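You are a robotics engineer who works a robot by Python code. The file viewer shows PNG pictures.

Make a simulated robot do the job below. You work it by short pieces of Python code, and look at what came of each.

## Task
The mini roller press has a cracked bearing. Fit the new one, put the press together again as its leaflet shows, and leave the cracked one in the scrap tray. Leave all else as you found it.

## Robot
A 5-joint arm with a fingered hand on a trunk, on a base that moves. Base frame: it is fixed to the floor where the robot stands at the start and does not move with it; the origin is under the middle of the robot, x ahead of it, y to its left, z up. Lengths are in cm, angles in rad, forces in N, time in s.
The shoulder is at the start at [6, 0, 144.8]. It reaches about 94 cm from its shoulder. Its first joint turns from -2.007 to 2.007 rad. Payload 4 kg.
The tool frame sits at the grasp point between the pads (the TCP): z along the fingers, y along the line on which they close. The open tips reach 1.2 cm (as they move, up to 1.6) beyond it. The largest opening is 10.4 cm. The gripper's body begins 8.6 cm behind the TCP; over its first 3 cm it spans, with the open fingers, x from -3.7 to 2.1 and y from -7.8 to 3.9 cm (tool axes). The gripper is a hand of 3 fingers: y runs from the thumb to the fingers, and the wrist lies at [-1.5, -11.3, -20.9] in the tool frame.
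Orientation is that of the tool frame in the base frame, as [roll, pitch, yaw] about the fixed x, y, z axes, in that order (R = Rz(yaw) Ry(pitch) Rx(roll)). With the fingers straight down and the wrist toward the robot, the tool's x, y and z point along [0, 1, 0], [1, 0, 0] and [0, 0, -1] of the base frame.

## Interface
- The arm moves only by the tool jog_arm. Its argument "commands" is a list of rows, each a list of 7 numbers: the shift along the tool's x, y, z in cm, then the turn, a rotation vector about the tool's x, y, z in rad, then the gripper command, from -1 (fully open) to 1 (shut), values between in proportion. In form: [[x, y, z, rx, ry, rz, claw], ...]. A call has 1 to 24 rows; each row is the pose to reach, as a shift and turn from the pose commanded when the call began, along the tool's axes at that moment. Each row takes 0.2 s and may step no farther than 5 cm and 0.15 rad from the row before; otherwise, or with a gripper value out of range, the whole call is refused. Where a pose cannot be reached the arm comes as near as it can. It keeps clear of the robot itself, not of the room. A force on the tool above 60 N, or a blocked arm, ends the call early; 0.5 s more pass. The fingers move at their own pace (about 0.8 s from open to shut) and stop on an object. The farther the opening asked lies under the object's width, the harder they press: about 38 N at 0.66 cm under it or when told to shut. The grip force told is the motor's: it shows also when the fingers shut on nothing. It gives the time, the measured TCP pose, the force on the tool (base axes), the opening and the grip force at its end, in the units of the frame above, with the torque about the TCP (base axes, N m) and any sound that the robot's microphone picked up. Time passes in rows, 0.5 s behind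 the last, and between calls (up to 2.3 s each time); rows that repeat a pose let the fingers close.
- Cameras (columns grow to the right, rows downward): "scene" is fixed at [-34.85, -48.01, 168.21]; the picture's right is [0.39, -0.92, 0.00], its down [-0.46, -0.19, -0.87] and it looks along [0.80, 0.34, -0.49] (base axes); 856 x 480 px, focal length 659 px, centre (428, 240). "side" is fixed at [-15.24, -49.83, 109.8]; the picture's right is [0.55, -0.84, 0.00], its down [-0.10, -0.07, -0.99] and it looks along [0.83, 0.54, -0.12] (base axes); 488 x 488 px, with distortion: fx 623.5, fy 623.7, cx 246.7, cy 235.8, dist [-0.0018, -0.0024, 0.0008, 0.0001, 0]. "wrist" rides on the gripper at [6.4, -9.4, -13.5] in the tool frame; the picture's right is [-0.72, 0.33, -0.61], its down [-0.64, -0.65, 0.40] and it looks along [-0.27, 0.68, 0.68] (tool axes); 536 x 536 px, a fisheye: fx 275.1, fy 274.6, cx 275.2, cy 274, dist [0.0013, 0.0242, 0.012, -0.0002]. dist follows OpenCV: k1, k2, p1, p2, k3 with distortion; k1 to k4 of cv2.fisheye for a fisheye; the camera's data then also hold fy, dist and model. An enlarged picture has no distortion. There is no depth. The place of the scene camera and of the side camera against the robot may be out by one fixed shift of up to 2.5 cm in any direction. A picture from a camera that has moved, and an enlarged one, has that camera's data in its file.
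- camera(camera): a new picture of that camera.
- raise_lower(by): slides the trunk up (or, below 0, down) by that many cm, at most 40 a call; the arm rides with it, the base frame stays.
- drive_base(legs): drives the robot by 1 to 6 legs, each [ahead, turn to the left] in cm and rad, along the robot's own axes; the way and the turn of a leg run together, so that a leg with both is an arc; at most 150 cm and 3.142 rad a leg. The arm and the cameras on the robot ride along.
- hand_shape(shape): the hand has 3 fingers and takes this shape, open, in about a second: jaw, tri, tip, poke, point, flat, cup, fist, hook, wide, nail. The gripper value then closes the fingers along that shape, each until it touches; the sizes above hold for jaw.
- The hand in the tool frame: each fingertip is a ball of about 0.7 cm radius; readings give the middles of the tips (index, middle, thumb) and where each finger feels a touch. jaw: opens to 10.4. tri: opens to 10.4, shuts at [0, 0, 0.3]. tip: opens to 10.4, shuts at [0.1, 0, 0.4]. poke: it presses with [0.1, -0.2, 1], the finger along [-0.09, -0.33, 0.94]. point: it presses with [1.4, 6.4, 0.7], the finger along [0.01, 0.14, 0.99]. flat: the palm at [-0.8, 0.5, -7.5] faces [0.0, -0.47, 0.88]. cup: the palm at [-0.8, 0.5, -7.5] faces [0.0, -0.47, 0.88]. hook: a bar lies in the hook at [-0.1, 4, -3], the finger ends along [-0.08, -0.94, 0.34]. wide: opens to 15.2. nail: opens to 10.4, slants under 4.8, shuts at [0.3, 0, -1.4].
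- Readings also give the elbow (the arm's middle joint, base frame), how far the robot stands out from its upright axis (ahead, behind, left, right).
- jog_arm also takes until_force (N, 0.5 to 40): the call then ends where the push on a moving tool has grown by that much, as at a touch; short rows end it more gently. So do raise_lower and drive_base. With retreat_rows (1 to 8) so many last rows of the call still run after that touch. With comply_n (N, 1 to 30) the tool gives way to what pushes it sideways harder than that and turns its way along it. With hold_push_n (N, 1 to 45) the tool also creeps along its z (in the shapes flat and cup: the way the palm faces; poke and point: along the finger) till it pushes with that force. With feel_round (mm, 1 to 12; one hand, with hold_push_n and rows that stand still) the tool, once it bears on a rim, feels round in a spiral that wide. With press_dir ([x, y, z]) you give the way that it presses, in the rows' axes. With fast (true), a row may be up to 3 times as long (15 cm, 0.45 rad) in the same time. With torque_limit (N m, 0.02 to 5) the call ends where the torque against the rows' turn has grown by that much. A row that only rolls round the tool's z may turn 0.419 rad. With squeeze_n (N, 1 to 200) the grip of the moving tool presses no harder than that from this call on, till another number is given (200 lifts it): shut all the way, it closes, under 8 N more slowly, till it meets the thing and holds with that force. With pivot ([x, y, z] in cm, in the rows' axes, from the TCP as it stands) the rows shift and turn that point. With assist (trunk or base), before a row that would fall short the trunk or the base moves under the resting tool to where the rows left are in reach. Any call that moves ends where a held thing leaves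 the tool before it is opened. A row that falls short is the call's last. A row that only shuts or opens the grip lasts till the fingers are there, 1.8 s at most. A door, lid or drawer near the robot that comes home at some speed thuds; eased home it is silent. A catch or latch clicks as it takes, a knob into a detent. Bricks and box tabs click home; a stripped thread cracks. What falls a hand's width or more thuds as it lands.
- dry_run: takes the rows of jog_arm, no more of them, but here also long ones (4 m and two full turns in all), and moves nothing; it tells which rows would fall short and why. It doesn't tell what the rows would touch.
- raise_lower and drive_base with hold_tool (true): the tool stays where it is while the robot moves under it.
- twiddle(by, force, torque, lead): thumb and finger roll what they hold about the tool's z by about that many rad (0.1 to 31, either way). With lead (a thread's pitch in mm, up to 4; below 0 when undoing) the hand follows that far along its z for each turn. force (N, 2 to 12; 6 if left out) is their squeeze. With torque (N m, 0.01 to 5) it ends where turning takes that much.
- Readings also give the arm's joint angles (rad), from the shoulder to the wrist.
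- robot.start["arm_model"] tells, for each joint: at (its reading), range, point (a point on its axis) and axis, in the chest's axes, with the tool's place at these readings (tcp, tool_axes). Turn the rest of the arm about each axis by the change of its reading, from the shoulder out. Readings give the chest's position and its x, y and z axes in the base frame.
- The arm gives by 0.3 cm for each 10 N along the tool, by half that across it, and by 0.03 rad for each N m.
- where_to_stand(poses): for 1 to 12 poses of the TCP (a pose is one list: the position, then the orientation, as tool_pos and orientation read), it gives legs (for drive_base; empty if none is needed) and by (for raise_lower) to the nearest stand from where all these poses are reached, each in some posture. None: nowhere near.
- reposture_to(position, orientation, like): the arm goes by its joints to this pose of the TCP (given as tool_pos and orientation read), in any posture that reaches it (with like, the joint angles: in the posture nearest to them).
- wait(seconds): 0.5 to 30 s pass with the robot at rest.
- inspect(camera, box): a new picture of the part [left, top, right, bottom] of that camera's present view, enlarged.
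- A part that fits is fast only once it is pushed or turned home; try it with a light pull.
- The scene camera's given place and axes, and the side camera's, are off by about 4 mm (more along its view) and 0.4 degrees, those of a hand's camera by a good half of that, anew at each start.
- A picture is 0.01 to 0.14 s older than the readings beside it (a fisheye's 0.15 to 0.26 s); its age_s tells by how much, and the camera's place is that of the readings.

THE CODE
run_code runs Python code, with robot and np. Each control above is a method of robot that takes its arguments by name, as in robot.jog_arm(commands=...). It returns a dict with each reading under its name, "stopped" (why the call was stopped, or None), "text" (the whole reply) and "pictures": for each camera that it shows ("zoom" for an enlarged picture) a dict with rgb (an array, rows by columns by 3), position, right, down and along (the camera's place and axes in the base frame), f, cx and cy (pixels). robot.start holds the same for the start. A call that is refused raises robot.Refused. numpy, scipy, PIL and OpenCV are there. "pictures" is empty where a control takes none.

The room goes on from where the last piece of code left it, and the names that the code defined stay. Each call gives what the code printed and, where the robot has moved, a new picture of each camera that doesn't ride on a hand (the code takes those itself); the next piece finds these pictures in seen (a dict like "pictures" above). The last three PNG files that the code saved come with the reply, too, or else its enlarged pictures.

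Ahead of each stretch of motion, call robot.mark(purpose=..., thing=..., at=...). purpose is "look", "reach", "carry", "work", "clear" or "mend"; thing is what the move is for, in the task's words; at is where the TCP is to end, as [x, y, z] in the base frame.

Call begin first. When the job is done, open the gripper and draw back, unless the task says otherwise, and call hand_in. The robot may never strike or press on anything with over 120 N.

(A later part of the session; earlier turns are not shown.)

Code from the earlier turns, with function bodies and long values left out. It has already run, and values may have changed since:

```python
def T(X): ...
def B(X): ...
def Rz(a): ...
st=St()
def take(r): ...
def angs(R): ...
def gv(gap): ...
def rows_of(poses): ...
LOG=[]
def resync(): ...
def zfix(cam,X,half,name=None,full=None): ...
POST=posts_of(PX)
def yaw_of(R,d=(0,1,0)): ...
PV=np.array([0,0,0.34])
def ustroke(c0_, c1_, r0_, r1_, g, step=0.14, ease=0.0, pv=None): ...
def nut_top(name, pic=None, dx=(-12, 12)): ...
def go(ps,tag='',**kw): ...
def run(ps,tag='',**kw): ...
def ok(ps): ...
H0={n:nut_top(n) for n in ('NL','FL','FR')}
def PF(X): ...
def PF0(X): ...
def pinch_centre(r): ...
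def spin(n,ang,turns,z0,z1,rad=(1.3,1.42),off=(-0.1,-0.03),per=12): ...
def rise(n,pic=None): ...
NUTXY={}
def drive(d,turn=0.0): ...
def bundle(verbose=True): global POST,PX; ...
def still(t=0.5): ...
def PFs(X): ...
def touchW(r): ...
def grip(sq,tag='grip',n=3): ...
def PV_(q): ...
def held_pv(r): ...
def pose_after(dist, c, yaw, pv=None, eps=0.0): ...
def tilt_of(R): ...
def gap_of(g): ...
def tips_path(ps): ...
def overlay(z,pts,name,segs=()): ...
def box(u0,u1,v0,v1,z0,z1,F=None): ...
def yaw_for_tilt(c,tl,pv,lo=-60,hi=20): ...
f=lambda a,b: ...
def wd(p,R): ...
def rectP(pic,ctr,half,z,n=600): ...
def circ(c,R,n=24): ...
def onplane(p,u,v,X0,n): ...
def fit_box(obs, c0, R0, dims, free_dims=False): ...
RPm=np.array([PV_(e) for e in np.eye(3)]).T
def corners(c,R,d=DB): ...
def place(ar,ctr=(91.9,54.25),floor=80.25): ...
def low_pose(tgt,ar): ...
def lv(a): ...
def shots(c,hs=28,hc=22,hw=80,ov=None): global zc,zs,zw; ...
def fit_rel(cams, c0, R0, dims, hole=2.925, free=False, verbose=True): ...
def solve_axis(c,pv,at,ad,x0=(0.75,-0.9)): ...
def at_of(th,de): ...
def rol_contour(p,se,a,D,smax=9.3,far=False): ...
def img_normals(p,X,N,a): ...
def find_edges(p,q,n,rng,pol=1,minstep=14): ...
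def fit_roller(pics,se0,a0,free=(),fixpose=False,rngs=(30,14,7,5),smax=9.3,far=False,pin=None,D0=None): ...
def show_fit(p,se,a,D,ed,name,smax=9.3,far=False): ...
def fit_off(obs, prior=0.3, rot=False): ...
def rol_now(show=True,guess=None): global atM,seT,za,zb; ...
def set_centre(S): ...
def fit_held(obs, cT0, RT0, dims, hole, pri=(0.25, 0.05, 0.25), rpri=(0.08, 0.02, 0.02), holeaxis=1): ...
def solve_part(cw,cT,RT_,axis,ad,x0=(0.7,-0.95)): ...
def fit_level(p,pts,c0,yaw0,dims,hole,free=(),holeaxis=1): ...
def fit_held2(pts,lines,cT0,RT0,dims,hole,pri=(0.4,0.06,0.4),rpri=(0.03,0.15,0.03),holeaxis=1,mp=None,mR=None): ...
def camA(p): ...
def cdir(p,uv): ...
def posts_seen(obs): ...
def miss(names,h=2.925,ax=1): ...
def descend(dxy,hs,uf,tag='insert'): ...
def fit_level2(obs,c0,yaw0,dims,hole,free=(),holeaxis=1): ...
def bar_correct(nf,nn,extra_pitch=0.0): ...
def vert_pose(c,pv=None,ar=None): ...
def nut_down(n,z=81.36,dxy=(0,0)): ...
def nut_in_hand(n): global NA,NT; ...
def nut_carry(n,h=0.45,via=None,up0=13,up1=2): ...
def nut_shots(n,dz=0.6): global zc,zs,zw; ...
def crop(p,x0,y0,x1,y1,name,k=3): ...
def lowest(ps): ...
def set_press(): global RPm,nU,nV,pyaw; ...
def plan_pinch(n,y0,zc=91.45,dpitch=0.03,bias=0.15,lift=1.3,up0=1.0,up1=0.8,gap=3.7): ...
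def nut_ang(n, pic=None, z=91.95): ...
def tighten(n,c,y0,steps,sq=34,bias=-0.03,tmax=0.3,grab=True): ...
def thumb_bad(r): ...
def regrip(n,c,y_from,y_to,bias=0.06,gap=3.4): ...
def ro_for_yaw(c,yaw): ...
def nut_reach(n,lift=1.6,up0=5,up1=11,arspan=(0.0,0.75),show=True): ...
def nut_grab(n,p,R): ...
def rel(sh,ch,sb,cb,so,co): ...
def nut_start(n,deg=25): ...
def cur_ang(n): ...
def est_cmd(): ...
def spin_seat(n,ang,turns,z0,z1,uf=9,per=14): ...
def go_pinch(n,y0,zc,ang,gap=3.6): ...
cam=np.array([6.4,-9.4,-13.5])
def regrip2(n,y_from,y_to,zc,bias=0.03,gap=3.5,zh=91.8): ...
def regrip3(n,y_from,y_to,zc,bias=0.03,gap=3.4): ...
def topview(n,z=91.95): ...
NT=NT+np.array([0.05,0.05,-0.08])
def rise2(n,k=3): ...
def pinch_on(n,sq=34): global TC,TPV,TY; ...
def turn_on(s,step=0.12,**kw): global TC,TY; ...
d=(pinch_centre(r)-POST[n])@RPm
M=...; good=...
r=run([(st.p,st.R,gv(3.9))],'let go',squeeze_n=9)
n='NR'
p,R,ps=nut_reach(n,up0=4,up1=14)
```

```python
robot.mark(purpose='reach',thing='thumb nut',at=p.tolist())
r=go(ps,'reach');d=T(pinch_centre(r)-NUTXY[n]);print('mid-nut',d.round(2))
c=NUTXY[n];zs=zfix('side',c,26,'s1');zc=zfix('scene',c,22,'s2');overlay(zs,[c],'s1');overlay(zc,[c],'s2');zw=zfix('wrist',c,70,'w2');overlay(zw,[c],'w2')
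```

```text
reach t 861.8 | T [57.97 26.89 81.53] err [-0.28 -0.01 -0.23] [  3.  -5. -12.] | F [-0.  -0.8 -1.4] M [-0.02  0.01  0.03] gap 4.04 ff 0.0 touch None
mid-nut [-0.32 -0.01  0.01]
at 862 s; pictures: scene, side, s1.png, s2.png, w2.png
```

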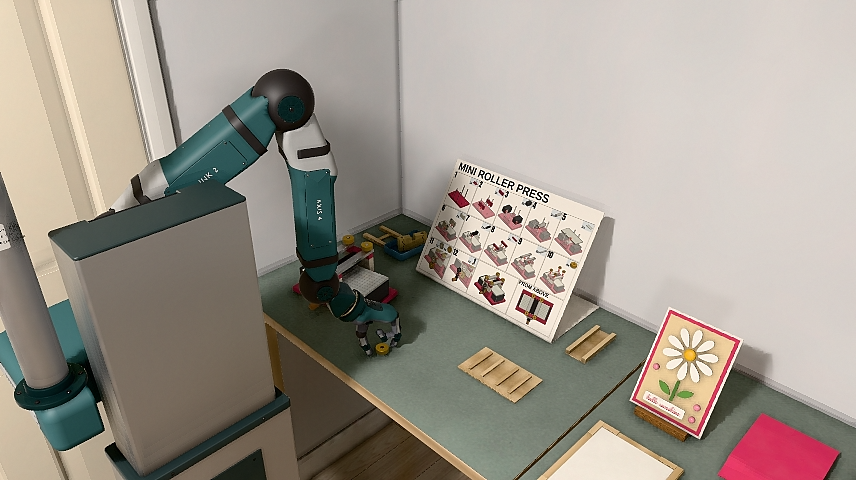

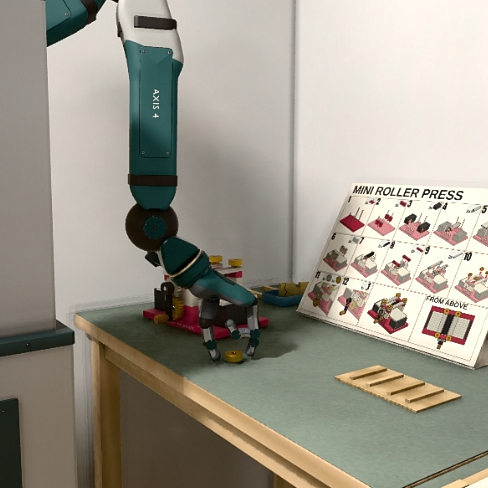

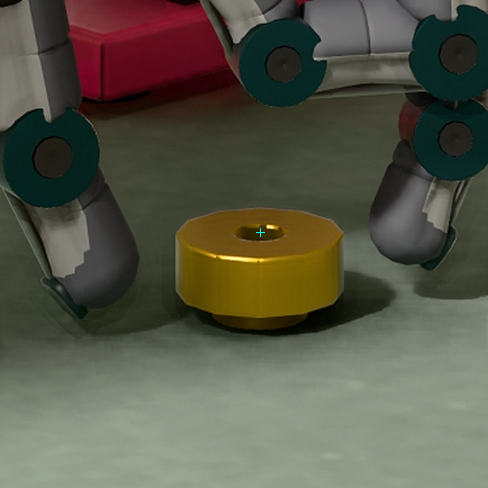

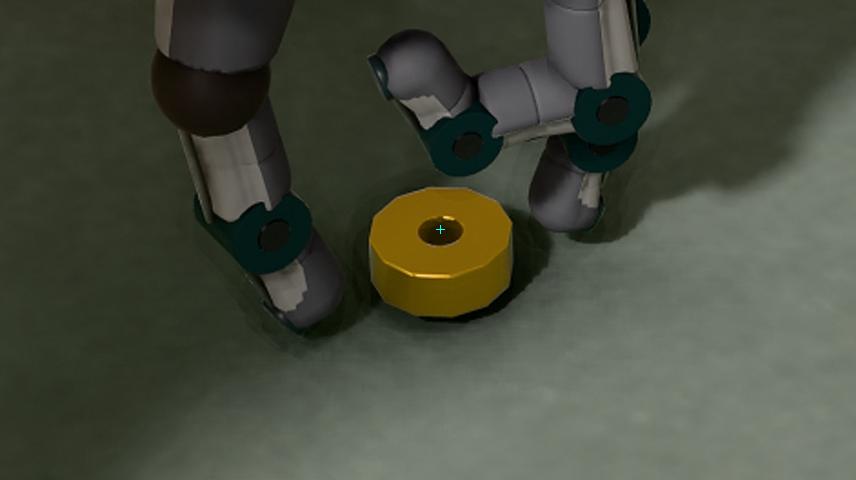

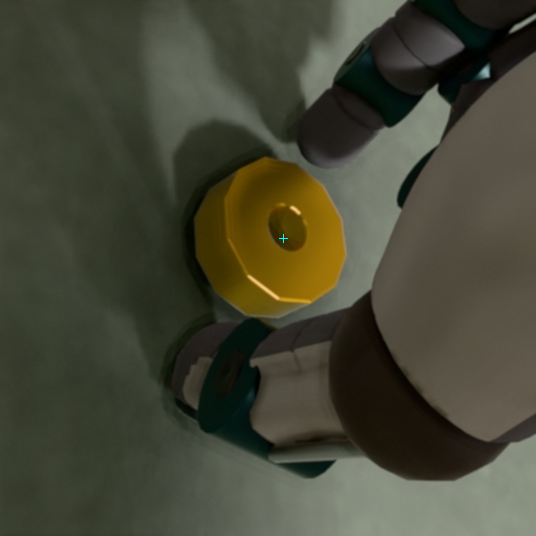

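```python
r=nut_grab(n,p+B([-0.05,-0.02,0]),R)
zs=zfix('side',c,26,'s1');zc=zfix('scene',c,22,'s2')
NT=NT+np.array([0,0.03,-0.04]);p,R,ps=nut_carry(n,h=0.3,up0=14,up1=2.5);print(len(ps),[PF(a+b@NT-[0,0,1.42]).round(1).tolist() for a,b,_ in ps],ok(ps))
```

```text
down t 862.5 | T [58.41 26.8  81.38] err [ 0.19 -0.08 -0.03] [  5.  -4. -11.] | F [0.1 0.3 0.1] M [ 0.    0.02 -0.01] gap 3.39 ff 0.1 touch None
grip t 863.8 | T [58.39 26.8  81.36] err [ 0.07 -0.04 -0.03] [ 2. -2. -5.] | F [0.1 0.3 0. ] M [-0.01 -0.01  0.01] gap 2.45 ff 8.6 touch [[0.04, 1.17, 0.22], None, [0.12, -1.46, 0.29]]
[[0.0, 1.69, 0.37], [-0.87, -0.45, -5.16], [0.01, -1.86, 0.22]] pinch-nut [ 0.07 -0.06 -0.11]
nut top in tool [ 0.02 -0.12  0.18] [ 0.01  0.05 -1.  ]
12 [[-12.1, -21.1, 80.5], [-12.1, -21.1, 81.5], [-12.0, -20.8, 83.6], [-11.7, -20.0, 86.4], [-11.0, -18.2, 89.2], [-10.2, -15.7, 91.4], [-9.1, -12.8, 92.8], [-8.0, -9.7, 93.8], [-6.9, -6.6, 94.1], [-6.1, -4.2, 93.9], [-5.6, -2.9, 93.1], [-5.6, -2.9, 92.3]] True
at 864 s; pictures: scene, side, s1.png, s2.png
```

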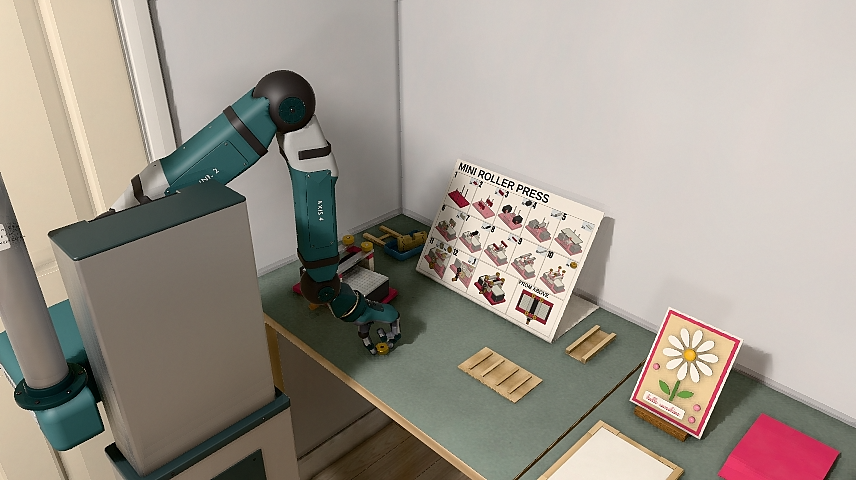

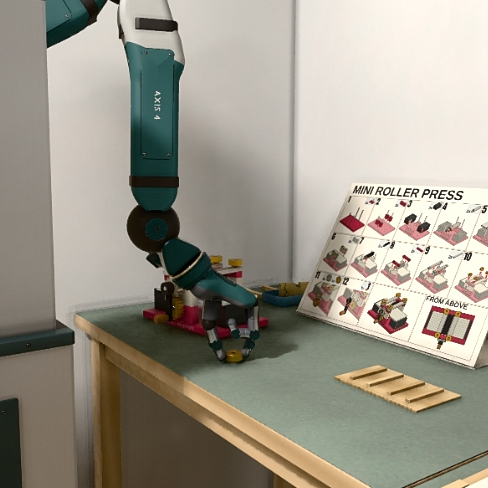

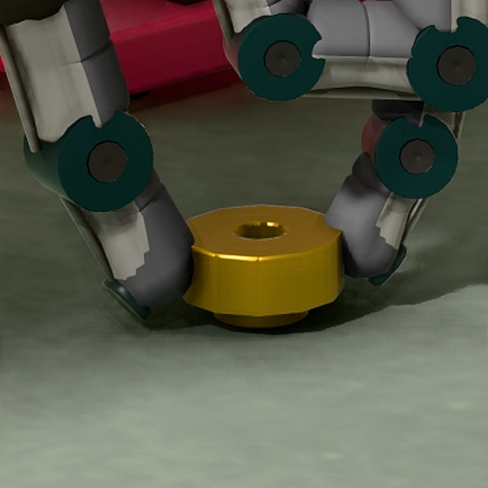

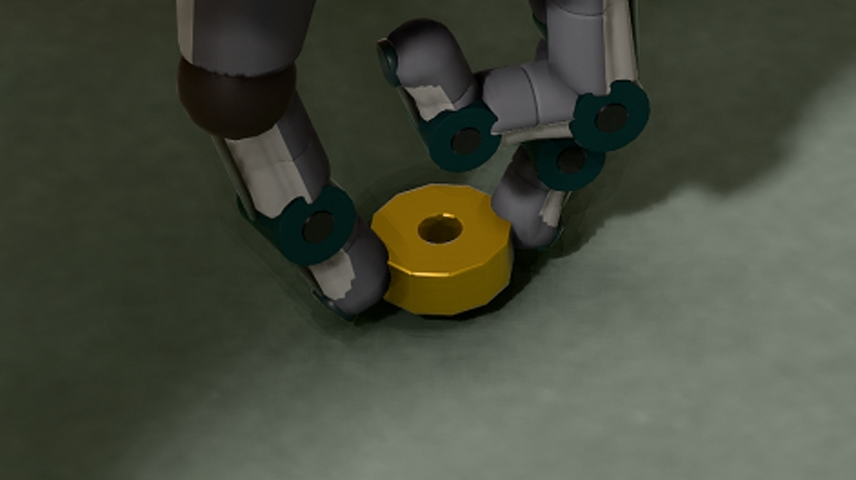

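```python
robot.mark(purpose='carry',thing='thumb nut',at=p.tolist())
r=go(ps,'carry');r=still();print(r['fingertips'],r.get('touch'),r['finger_force'])
nut_shots(n,0.5)
crop(zs,140,90,360,390,'s1');crop(zc,340,100,540,360,'s2')
```

```text
carry t 866.6 | T [61.76 45.73 93.95] err [ 0.08 -0.09  0.06] [1. 3. 2.] | F [ 0.7 -1.1 -0.8] M [ 0.02  0.01 -0.01] gap 2.33 ff 9.3 touch [[0.0, 1.16, 0.34], None, [0.08, -1.43, 0.39]]
[[0.14, 1.7, 0.38], [-0.85, -0.3, -5.73], [0.01, -1.86, 0.22]] [[0.06, 1.13, 0.39], None, [0.12, -1.36, 0.33]] 8.6
nut top - post (press axes) [ 0.04 -0.08  1.78]
at 867 s; pictures: scene, side, w2.png, s1.png, s2.png
```

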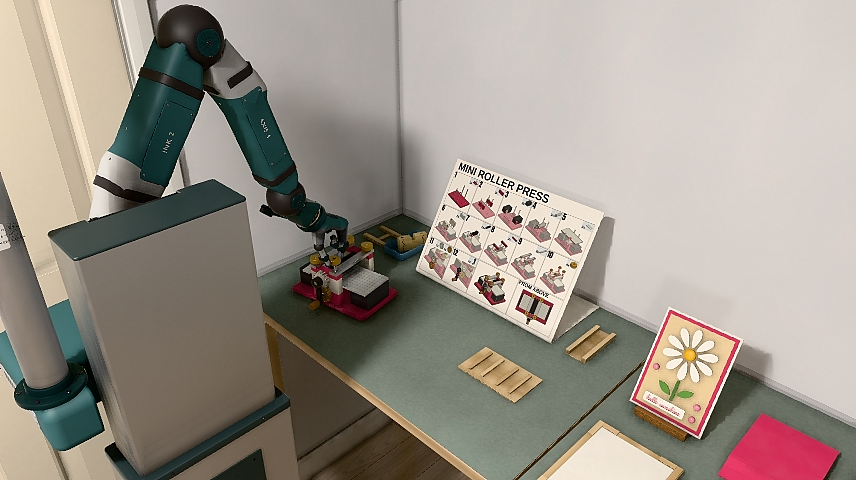

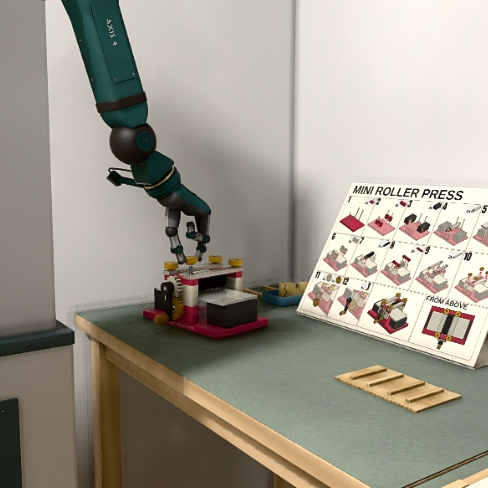

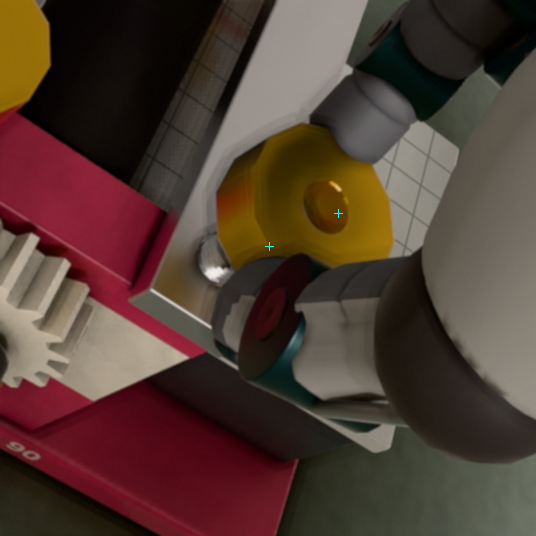

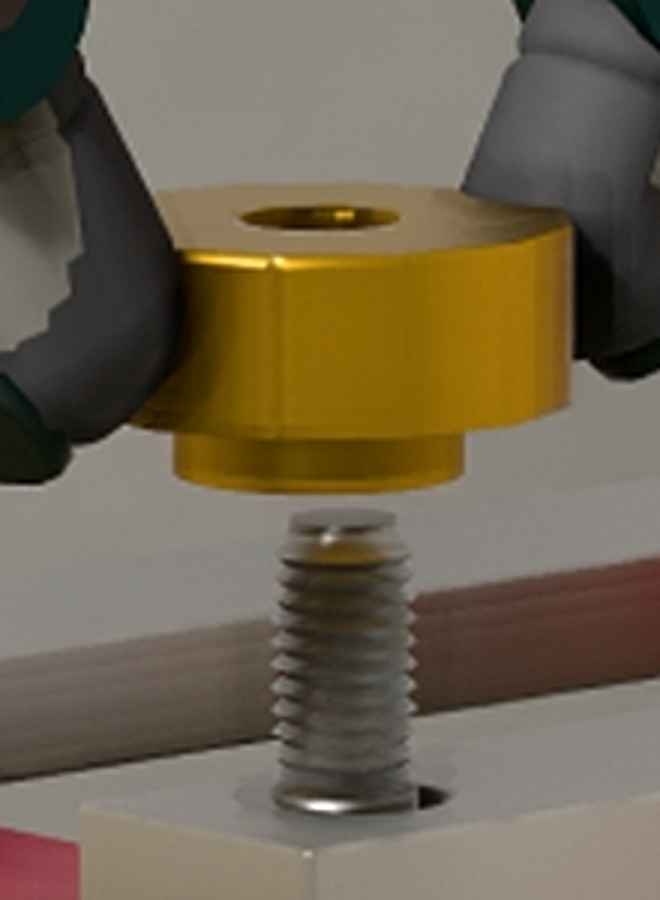

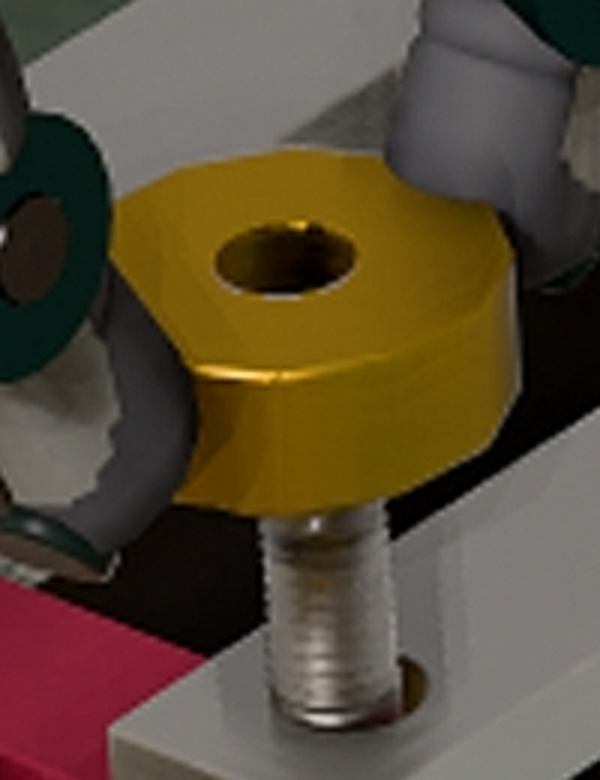

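```python
d=rel((320,217),(286,260),(344,798),(337,698),(140,90),(340,100))
st.p=st.mp.copy();cx=np.clip(-d[:2]*0.9,-0.2,0.2)
r=run([(st.p+PV_([*cx,-0.08]),st.R,1.0),(st.p+PV_([*cx,-0.15]),st.R,1.0)],'align')
zs=zfix('side',POST[n]+[0,0,0.5],22);zc=zfix('scene',POST[n]+[0,0,0.5],20)
crop(zs,140,90,360,390,'s1');crop(zc,340,100,540,360,'s2')
```

```text
nut-post [-0.08  0.06  3.24] gap under boss 0.28 [0.007, 0.007] [0.001, 0.001] [-0.03 -0.03 -1.51]
align t 868.0 | T [61.83 45.82 93.73] err [ 0.02  0.12 -0.07] [-4.  1. -0.] | F [-0.3  0.1 -1.3] M [ 0.01 -0.01 -0.01] gap 2.3 ff 8.9 touch [[0.11, 1.32, 0.43], None, [0.04, -1.43, 0.28]]
at 868 s; pictures: scene, side, s1.png, s2.png
```

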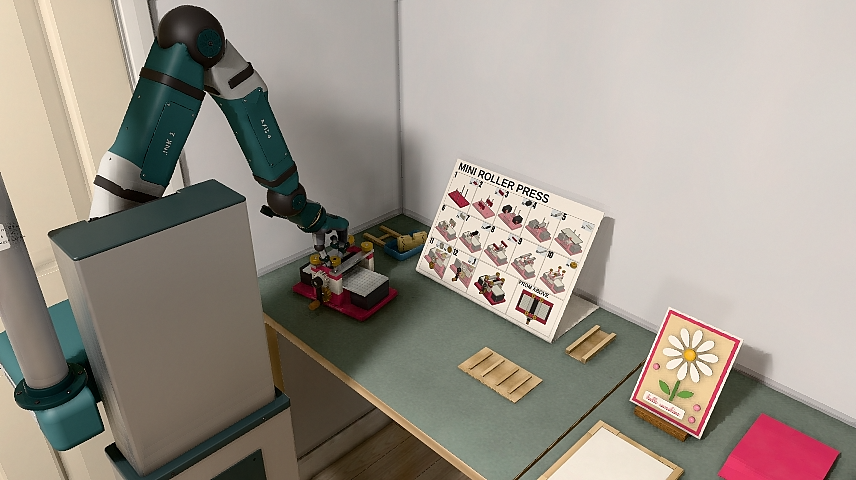

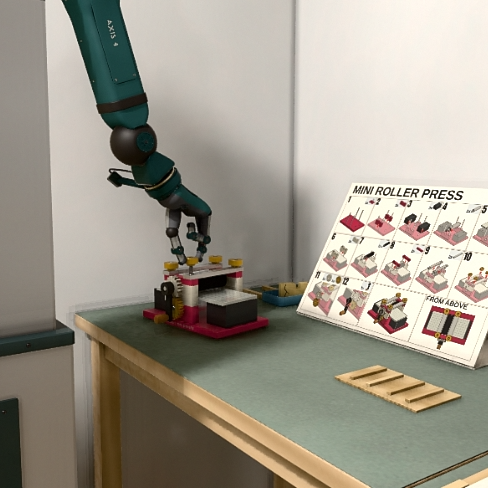

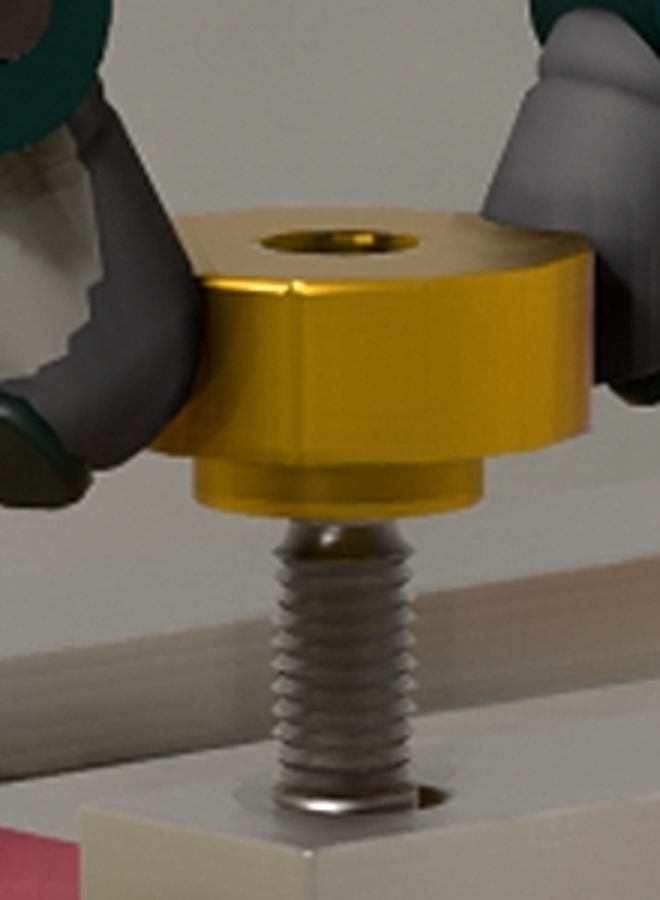

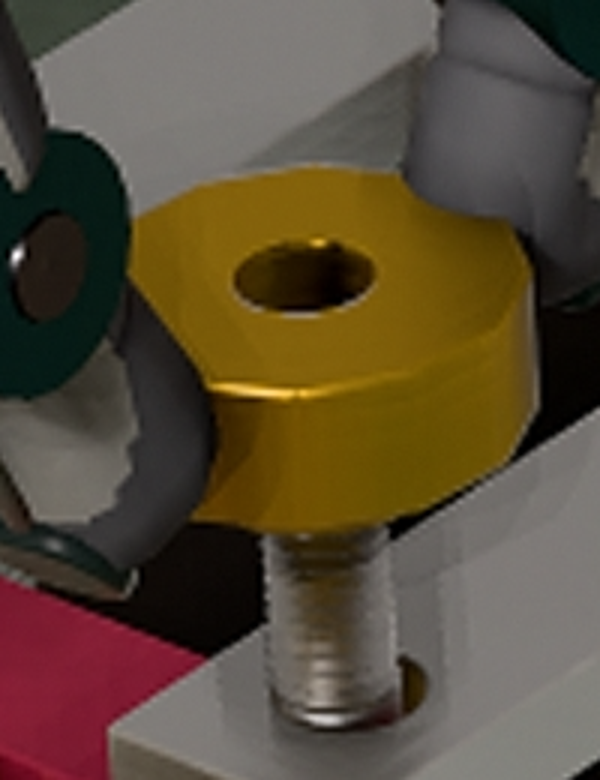

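```python
st.p=st.p+0.5*(LOG[-1][1]-st.mp)*np.array([1,1,0])
s=descend((0.0,0.0),[0.2,0.4,0.6,0.8,1.0,1.15,1.3],2.5,'lower');H0['NR']=[90.79,90.81];print(nut_top(n),rise2(n))
zs=zfix('side',POST[n],26,'s1');zc=zfix('scene',POST[n],22,'s2')
```

```text
lower t 870.1 | T [61.78 45.85 92.7 ] err [0. 0. 0.] [0. 0. 0.] | F [ 0.4  0.9 -0.1] M [-0.05 -0.02  0.01] gap 2.17 ff 9.3 touch [[0.02, 1.32, 0.43], None, [0.12, -1.33, 0.27]]
    stopped in row 7: the force on the tool changed by as much as was asked; the commanded pose now lies on the row's line, as far along as the tool got
moved [-0.04  0.03 -1.03] [[0.14, 1.7, 0.38], [-0.85, -0.3, -5.73], [0.06, -1.91, 0.3]] F [0.  0.3 0.4] M [-0.04 -0.02 -0.02]
[91.279, 91.342] [0.49 0.53]
at 871 s; pictures: scene, side, s1.png, s2.png
```

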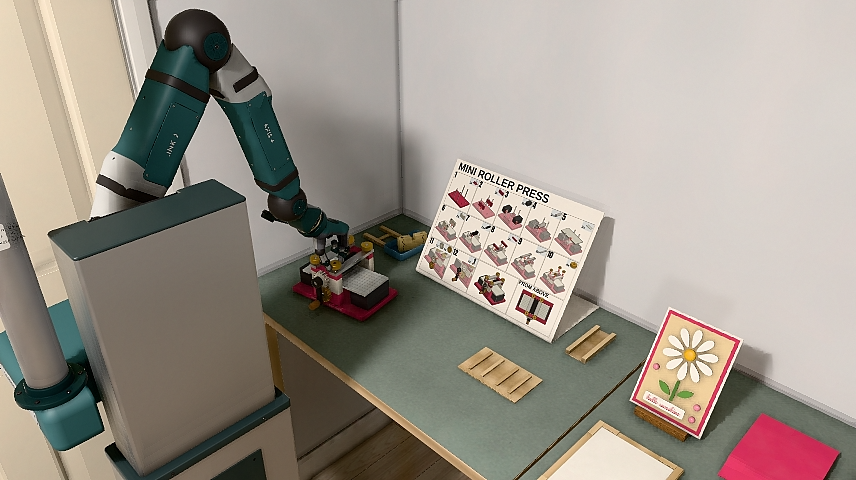

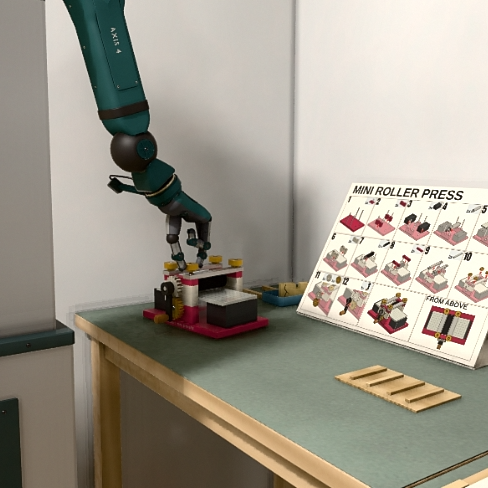

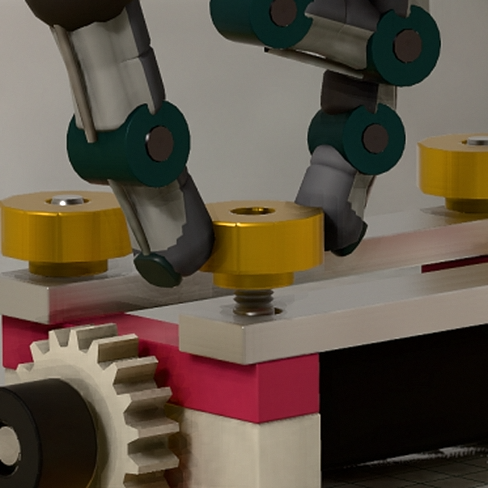

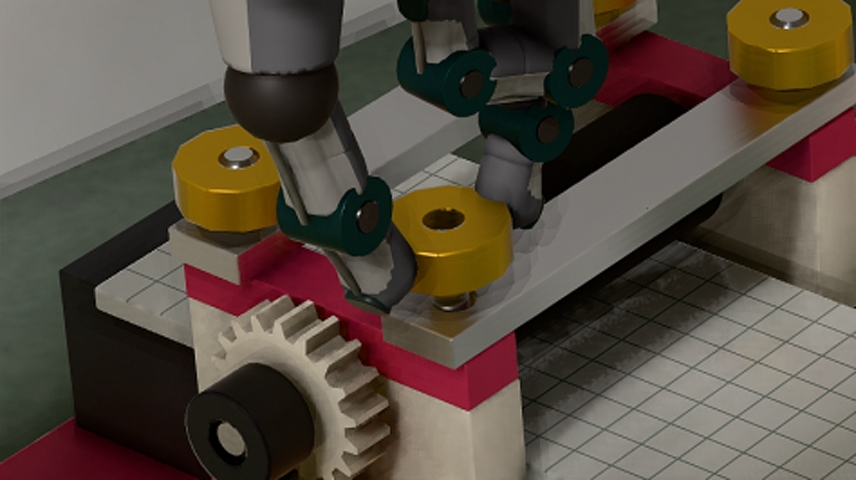

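```python
ang=nut_start(n);h0=rise2(n);print(h0)
r,ang=spin(n,ang,-2,92.05,91.88,rad=(1.25,1.38));h1=rise2(n);print(h1)
if 0.29<min(h1)<0.45:
    r,ang=spin(n,ang,-2,91.86,91.72,rad=(1.25,1.38));h2=rise2(n);print(h2)
print(ang%(2*np.pi))
zs=zfix('side',POST[n],26,'s1');zc=zfix('scene',POST[n],22,'s2')
```

```text
start t 872.0 | T [61.69 45.73 92.59] err [-0.03  0.    0.05] [ 2.  6. -4.] | F [1.1 1.3 2.8] M [-0.04 -0.03  0.03] gap 2.19 ff 9.3 touch [[0.07, 1.32, 0.35], None, [-0.03, -1.3, 0.31]]
[0.53 0.53]
to orbit t 874.6 | T [58.88 44.74 93.67] err [ 0.02  0.01 -0.03] [ 1.  2. -3.] | F [-0.5  1.6  0.5] M [ 0.03 -0.01  0.03] gap 8.97 ff 0.1 touch None
[0.53 0.53]
spin t 879.9 | T [58.14 44.77 93.5 ] err [-0.07 -0.03 -0.03] [-1.  6. -2.] | F [ 0.7 -0.2  0.2] M [ 0.01 -0.03 -0.02] gap 8.7 ff 0.1 touch [[0.34, 5.11, 0.25], None, None]
[0.34 0.33]
spin t 885.3 | T [58.28 44.75 93.47] err [ 0.08 -0.04  0.1 ] [-1.  3.  3.] | F [ 3.9  0.9 -1.1] M [-0.04  0.02 -0.04] gap 8.9 ff 0.0 touch [[0.2, 4.89, 0.28], None, None]
[0.18 0.17]
5.8458263230846015
at 886 s; pictures: scene, side, s1.png, s2.png
```

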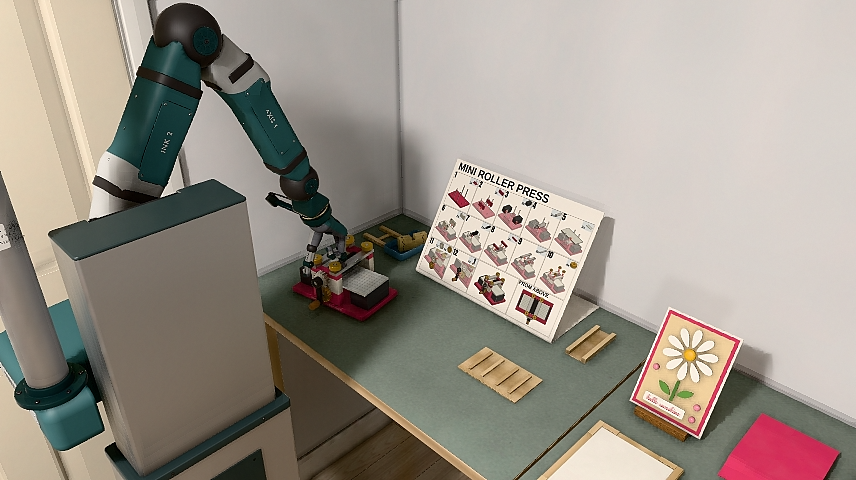

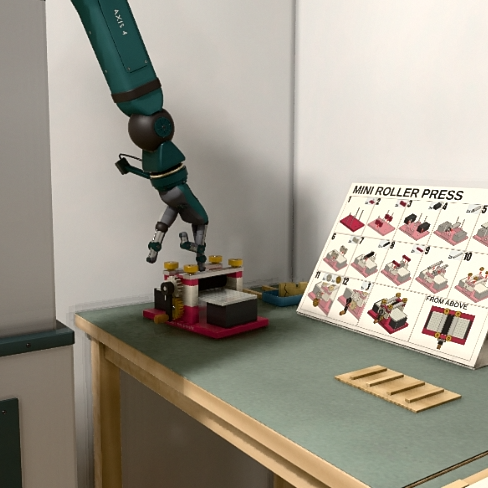

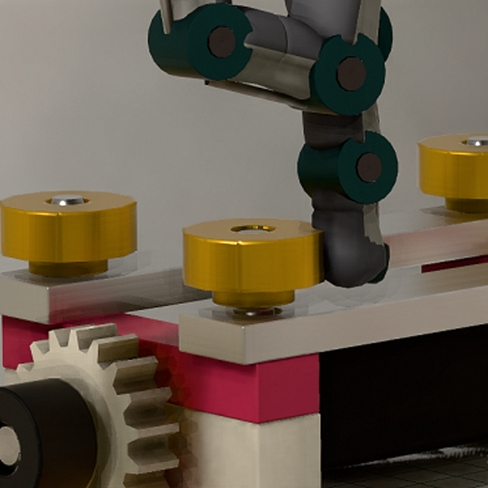

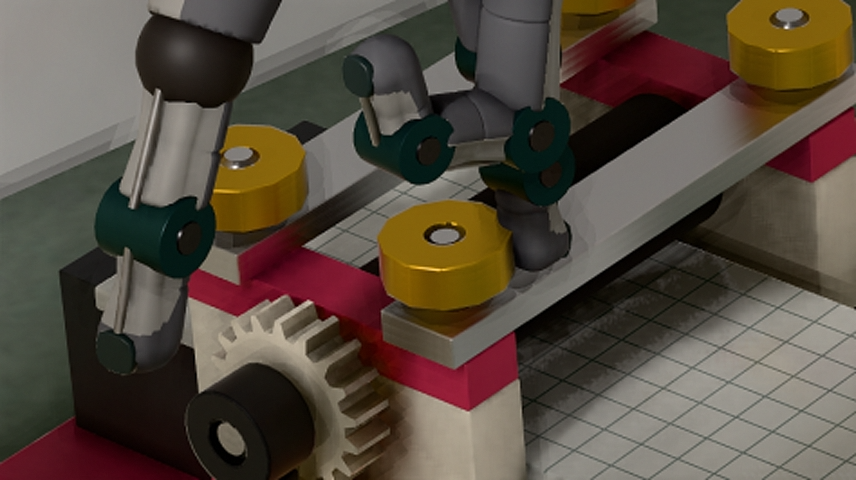

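```python
r,ang=spin(n,ang,-1.25,91.72,91.65,rad=(1.25,1.38));h3=rise2(n);print(h3,ang%(2*np.pi))
zs=zfix('side',POST[n],26,'s1')
```

```text
spin t 889.0 | T [55.98 43.7  93.18] err [-0.09 -0.03 -0.12] [ 0. -3. -0.] | F [ 0.4  0.6 -0.1] M [0.02 0.03 0.03] gap 8.72 ff 0.0 touch None
[0.1  0.11] 4.275029996289703
at 889 s; pictures: scene, side, s1.png
```

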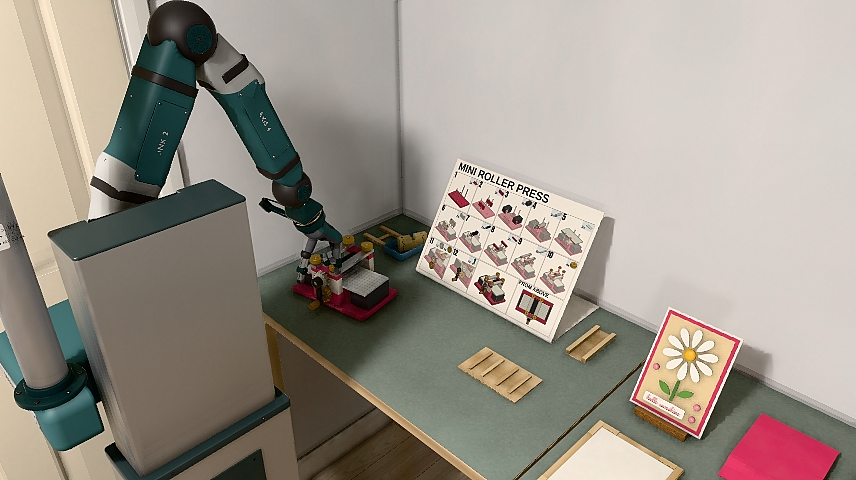

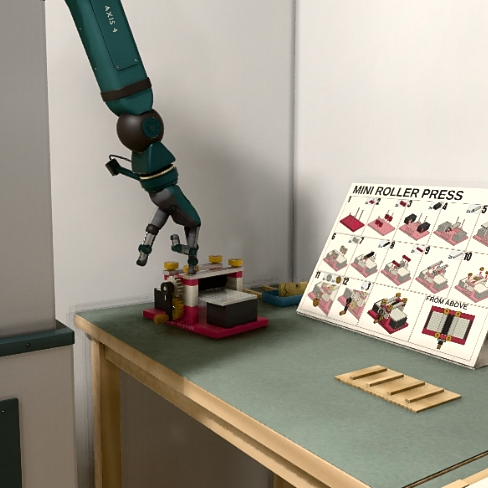

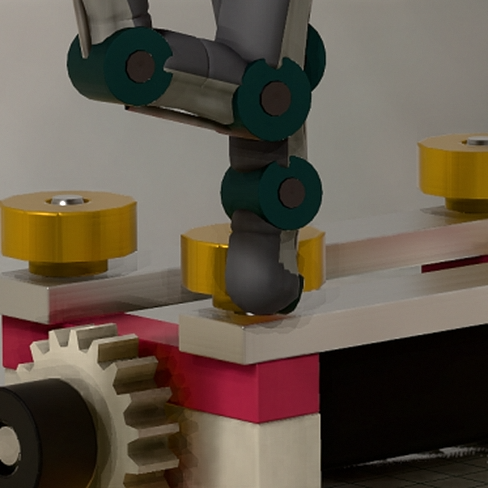

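```python
r,ang=spin(n,ang,-0.5,91.66,91.64,rad=(1.25,1.38));h4=rise2(n);print(h4,ang%(2*np.pi))
c,ps=go_pinch(n,51,91.57,ang);print(ok(ps),angs(ps[-1][1]));print(tips_path(ps))
p_,R_,_=ps[-1];print([PF(p_+R_@np.array(q)).round(1).tolist() for q in([0.5,3.3,-2.0],[0.8,4.0,-4.5],[2.1,3.0,-8.6],[0.5,-3.3,-2.5],cam)])
zs=zfix('side',POST[n],26,'s1')
```

```text
spin t 890.7 | T [57.12 46.85 93.44] err [ 0.02 -0.02  0.15] [ 1.  4. -3.] | F [ 0.5  0.4 -0.1] M [ 0.   -0.03 -0.02] gap 9.21 ff 0.0 touch None
[0.06 0.05] 1.1334373426999065
True (np.float64(-0.20199708892650714), np.float64(0.5986301648394021), np.float64(-0.9592801032177144))
[[[-4.1, -0.5, 91.7], [-14.3, -0.8, 93.9]], [[-3.8, -0.5, 91.7], [-14.0, -1.4, 93.5]], [[-3.6, -0.5, 91.7], [-13.3, -2.0, 92.9]], [[-3.5, -0.6, 91.7], [-12.4, -2.7, 92.4]], [[-3.4, -0.7, 91.7], [-11.5, -3.3, 92.0]], [[-3.3, -0.8, 91.7], [-10.5, -3.8, 91.7]], [[-3.3, -0.9, 91.7], [-9.5, -4.3, 91.5]], [[-3.3, -1.0, 91.7], [-8.8, -4.4, 91.4]], [[-3.4, -1.0, 91.7], [-8.2, -4.5, 91.4]], [[-3.5, -1.1, 91.7], [-7.7, -4.5, 91.4]], [[-3.7, -1.3, 91.7], [-7.5, -4.6, 91.5]]]
[[-4.5, 0.7, 93.1], [-5.3, 2.5, 94.7], [-8.5, 4.6, 96.8], [-9.7, -3.4, 93.2], [-22.1, 1.3, 97.0]]
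at 891 s; pictures: scene, side, s1.png
```

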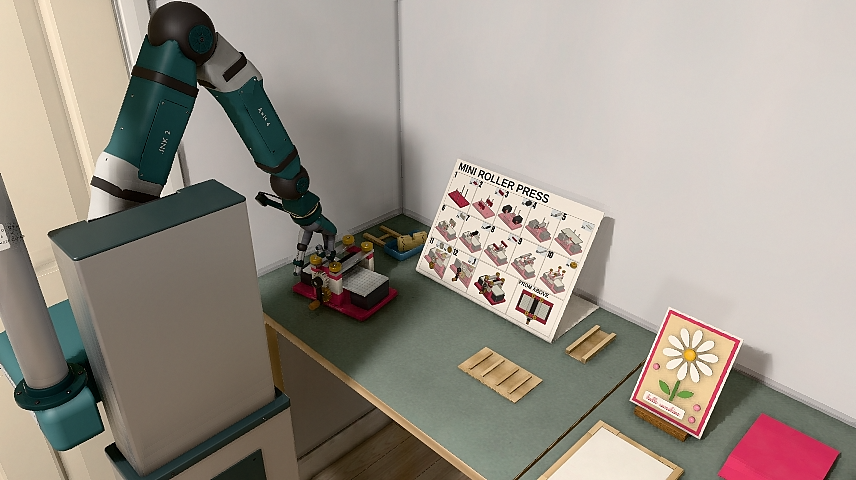

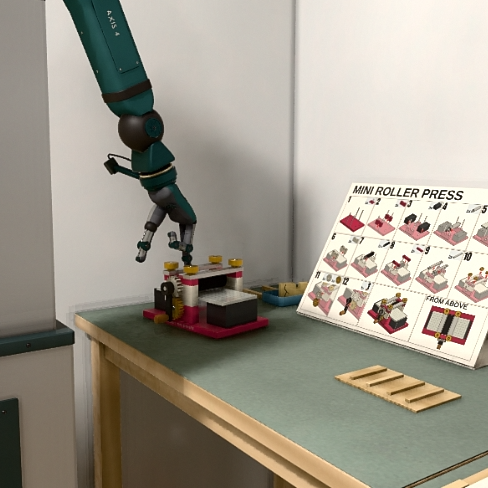

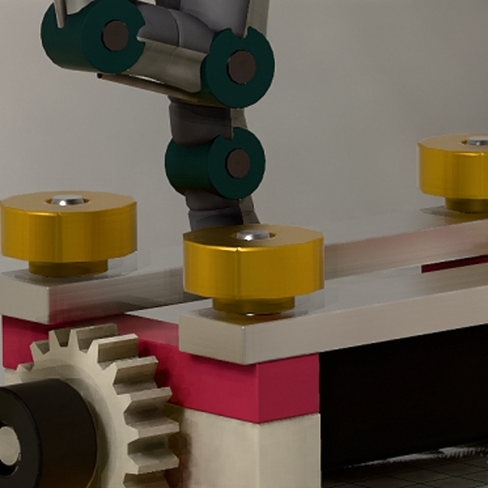

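```python
robot.mark(purpose='reach',thing='thumb nut',at=ps[-1][0].tolist())
r=run(ps,'to pinch');d=(pinch_centre(r)-POST[n])@RPm;print('mid-post',d.round(2))
if np.hypot(*d[:2])<0.3 and -0.62<d[2]<-0.25:
    r,good=pinch_on(n);M=0
    while good and M<0.29 and TY>-33:
        s=min(20 if M<0.1 and TY>25 else 15 if M<0.11 else 9,TY+34);r,M,good=turn_on(s)
    print(good,rise(n))
zs=zfix('side',POST[n],26,'s1');zc=zfix('scene',POST[n],22,'s2')
```

```text
to pinch t 893.4 | T [61.49 46.05 91.73] err [ 0.08  0.08 -0.09] [-2.  2.  4.] | F [ 1.1 -0.  -0.6] M [-0.05 -0.01  0.02] gap 3.86 ff 4.5 touch None
mid-post [ 0.03  0.01 -0.56]
grip t 894.9 | T [61.45 46.07 91.71] err [ 0.    0.06 -0.07] [-1.  1. -0.] | F [-0.5  0.1 -0.1] M [ 0.05 -0.01  0.01] gap 2.46 ff 15.0 touch [[-0.05, 1.5, 0.4], None, [0.01, -1.31, 0.27]]
grip t 895.6 | T [61.32 45.99 91.79] err [-0.13 -0.05  0.05] [-4.  2.  1.] | F [-3.   1.6 -0.1] M [-0.02  0.06  0.04] gap 2.14 ff 34.0 touch [[-0.01, 1.48, 0.4], None, [0.04, -1.06, 0.33]]
[[0.09, 1.79, 0.33], [-0.93, -0.45, -5.67], [0.05, -1.57, 0.22]] pinch-post [-0.06  0.18 -0.47]
[0.   0.13 0.34] 51
yaw 31 M 0.04 F [-3.3  6.2 -1.1] [0.13, 1.74, 0.33] [0.22, -1.52, 0.21] touch [-0.13, 1.42, 0.33] [0.13, -1.0, 0.29] ff 33.9 
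yaw 11 M 0.04 F [-0.8  7.1 -1.2] [0.08, 1.59, 0.3] [0.11, -1.45, 0.2] touch [-0.09, 1.32, 0.3] [-0.01, -0.94, 0.2] ff 34.1 
yaw -4 M 0.07 F [ 0.6  9.9 -1.3] [0.08, 1.59, 0.3] [-0.25, -1.22, 0.17] touch [-0.07, 1.35, 0.31] [-0.36, -0.83, 0.13] ff 33.7 
False [0.03 0.04]
at 899 s; pictures: scene, side, s1.png, s2.png
```

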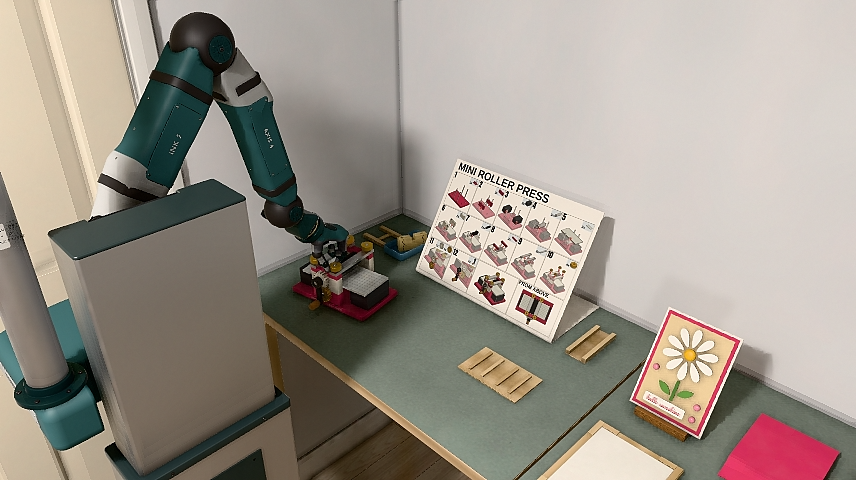

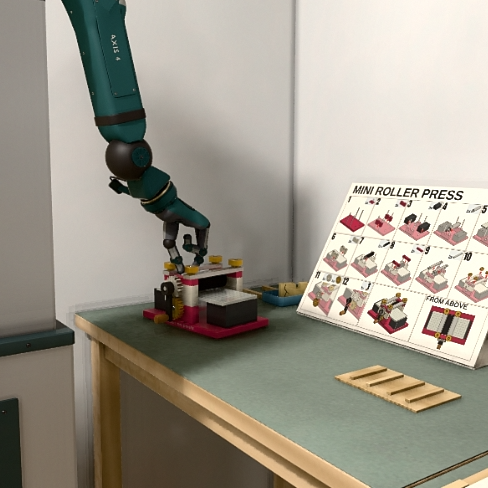

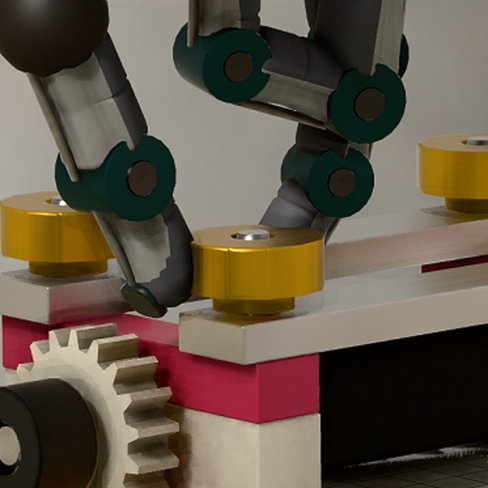

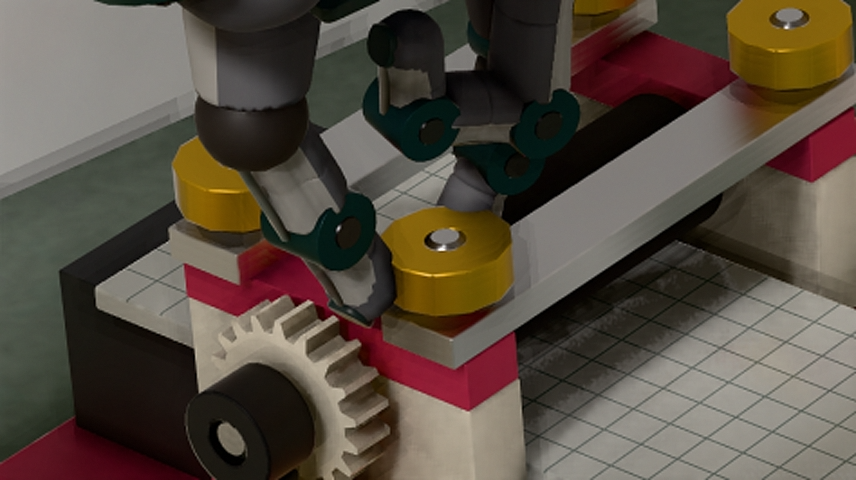

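```python
c=np.r_[POST[n][:2],91.62]
robot.mark(purpose='mend',thing='thumb nut',at=st.p.tolist())
c0=st.p+st.R@PV
ps=[(st.p,st.R,gv(3.7))]+ustroke(c0+[0,0,0.12],c,angs(st.R)[2],ro_for_yaw(c,24),gv(3.7),step=0.13)
r=run(ps,'back');d=(pinch_centre(r)-POST[n])@RPm;print('mid-post',d.round(2),r['fingertips'])
zs=zfix('side',POST[n],26,'s1');zc=zfix('scene',POST[n],22,'s2');zw=zfix('wrist',POST[n],70,'w2');overlay(zw,[POST[n]],'w2');overlay(zc,list(POST.values()),'s2')
```

```text
back t 903.2 | T [61.53 45.87 91.94] err [-0.01 -0.03 -0.01] [ 2. -4. -2.] | F [ 0.   0.5 -0.1] M [-0.02 -0.01  0.01] gap 3.89 ff 0.1 touch None
mid-post [-0.07 -0.05 -0.41] [[-0.08, 2.59, 0.44], [-0.92, -0.41, -4.67], [0.06, -2.7, 0.24]]
at 903 s; pictures: scene, side, s1.png, w2.png, s2.png
```

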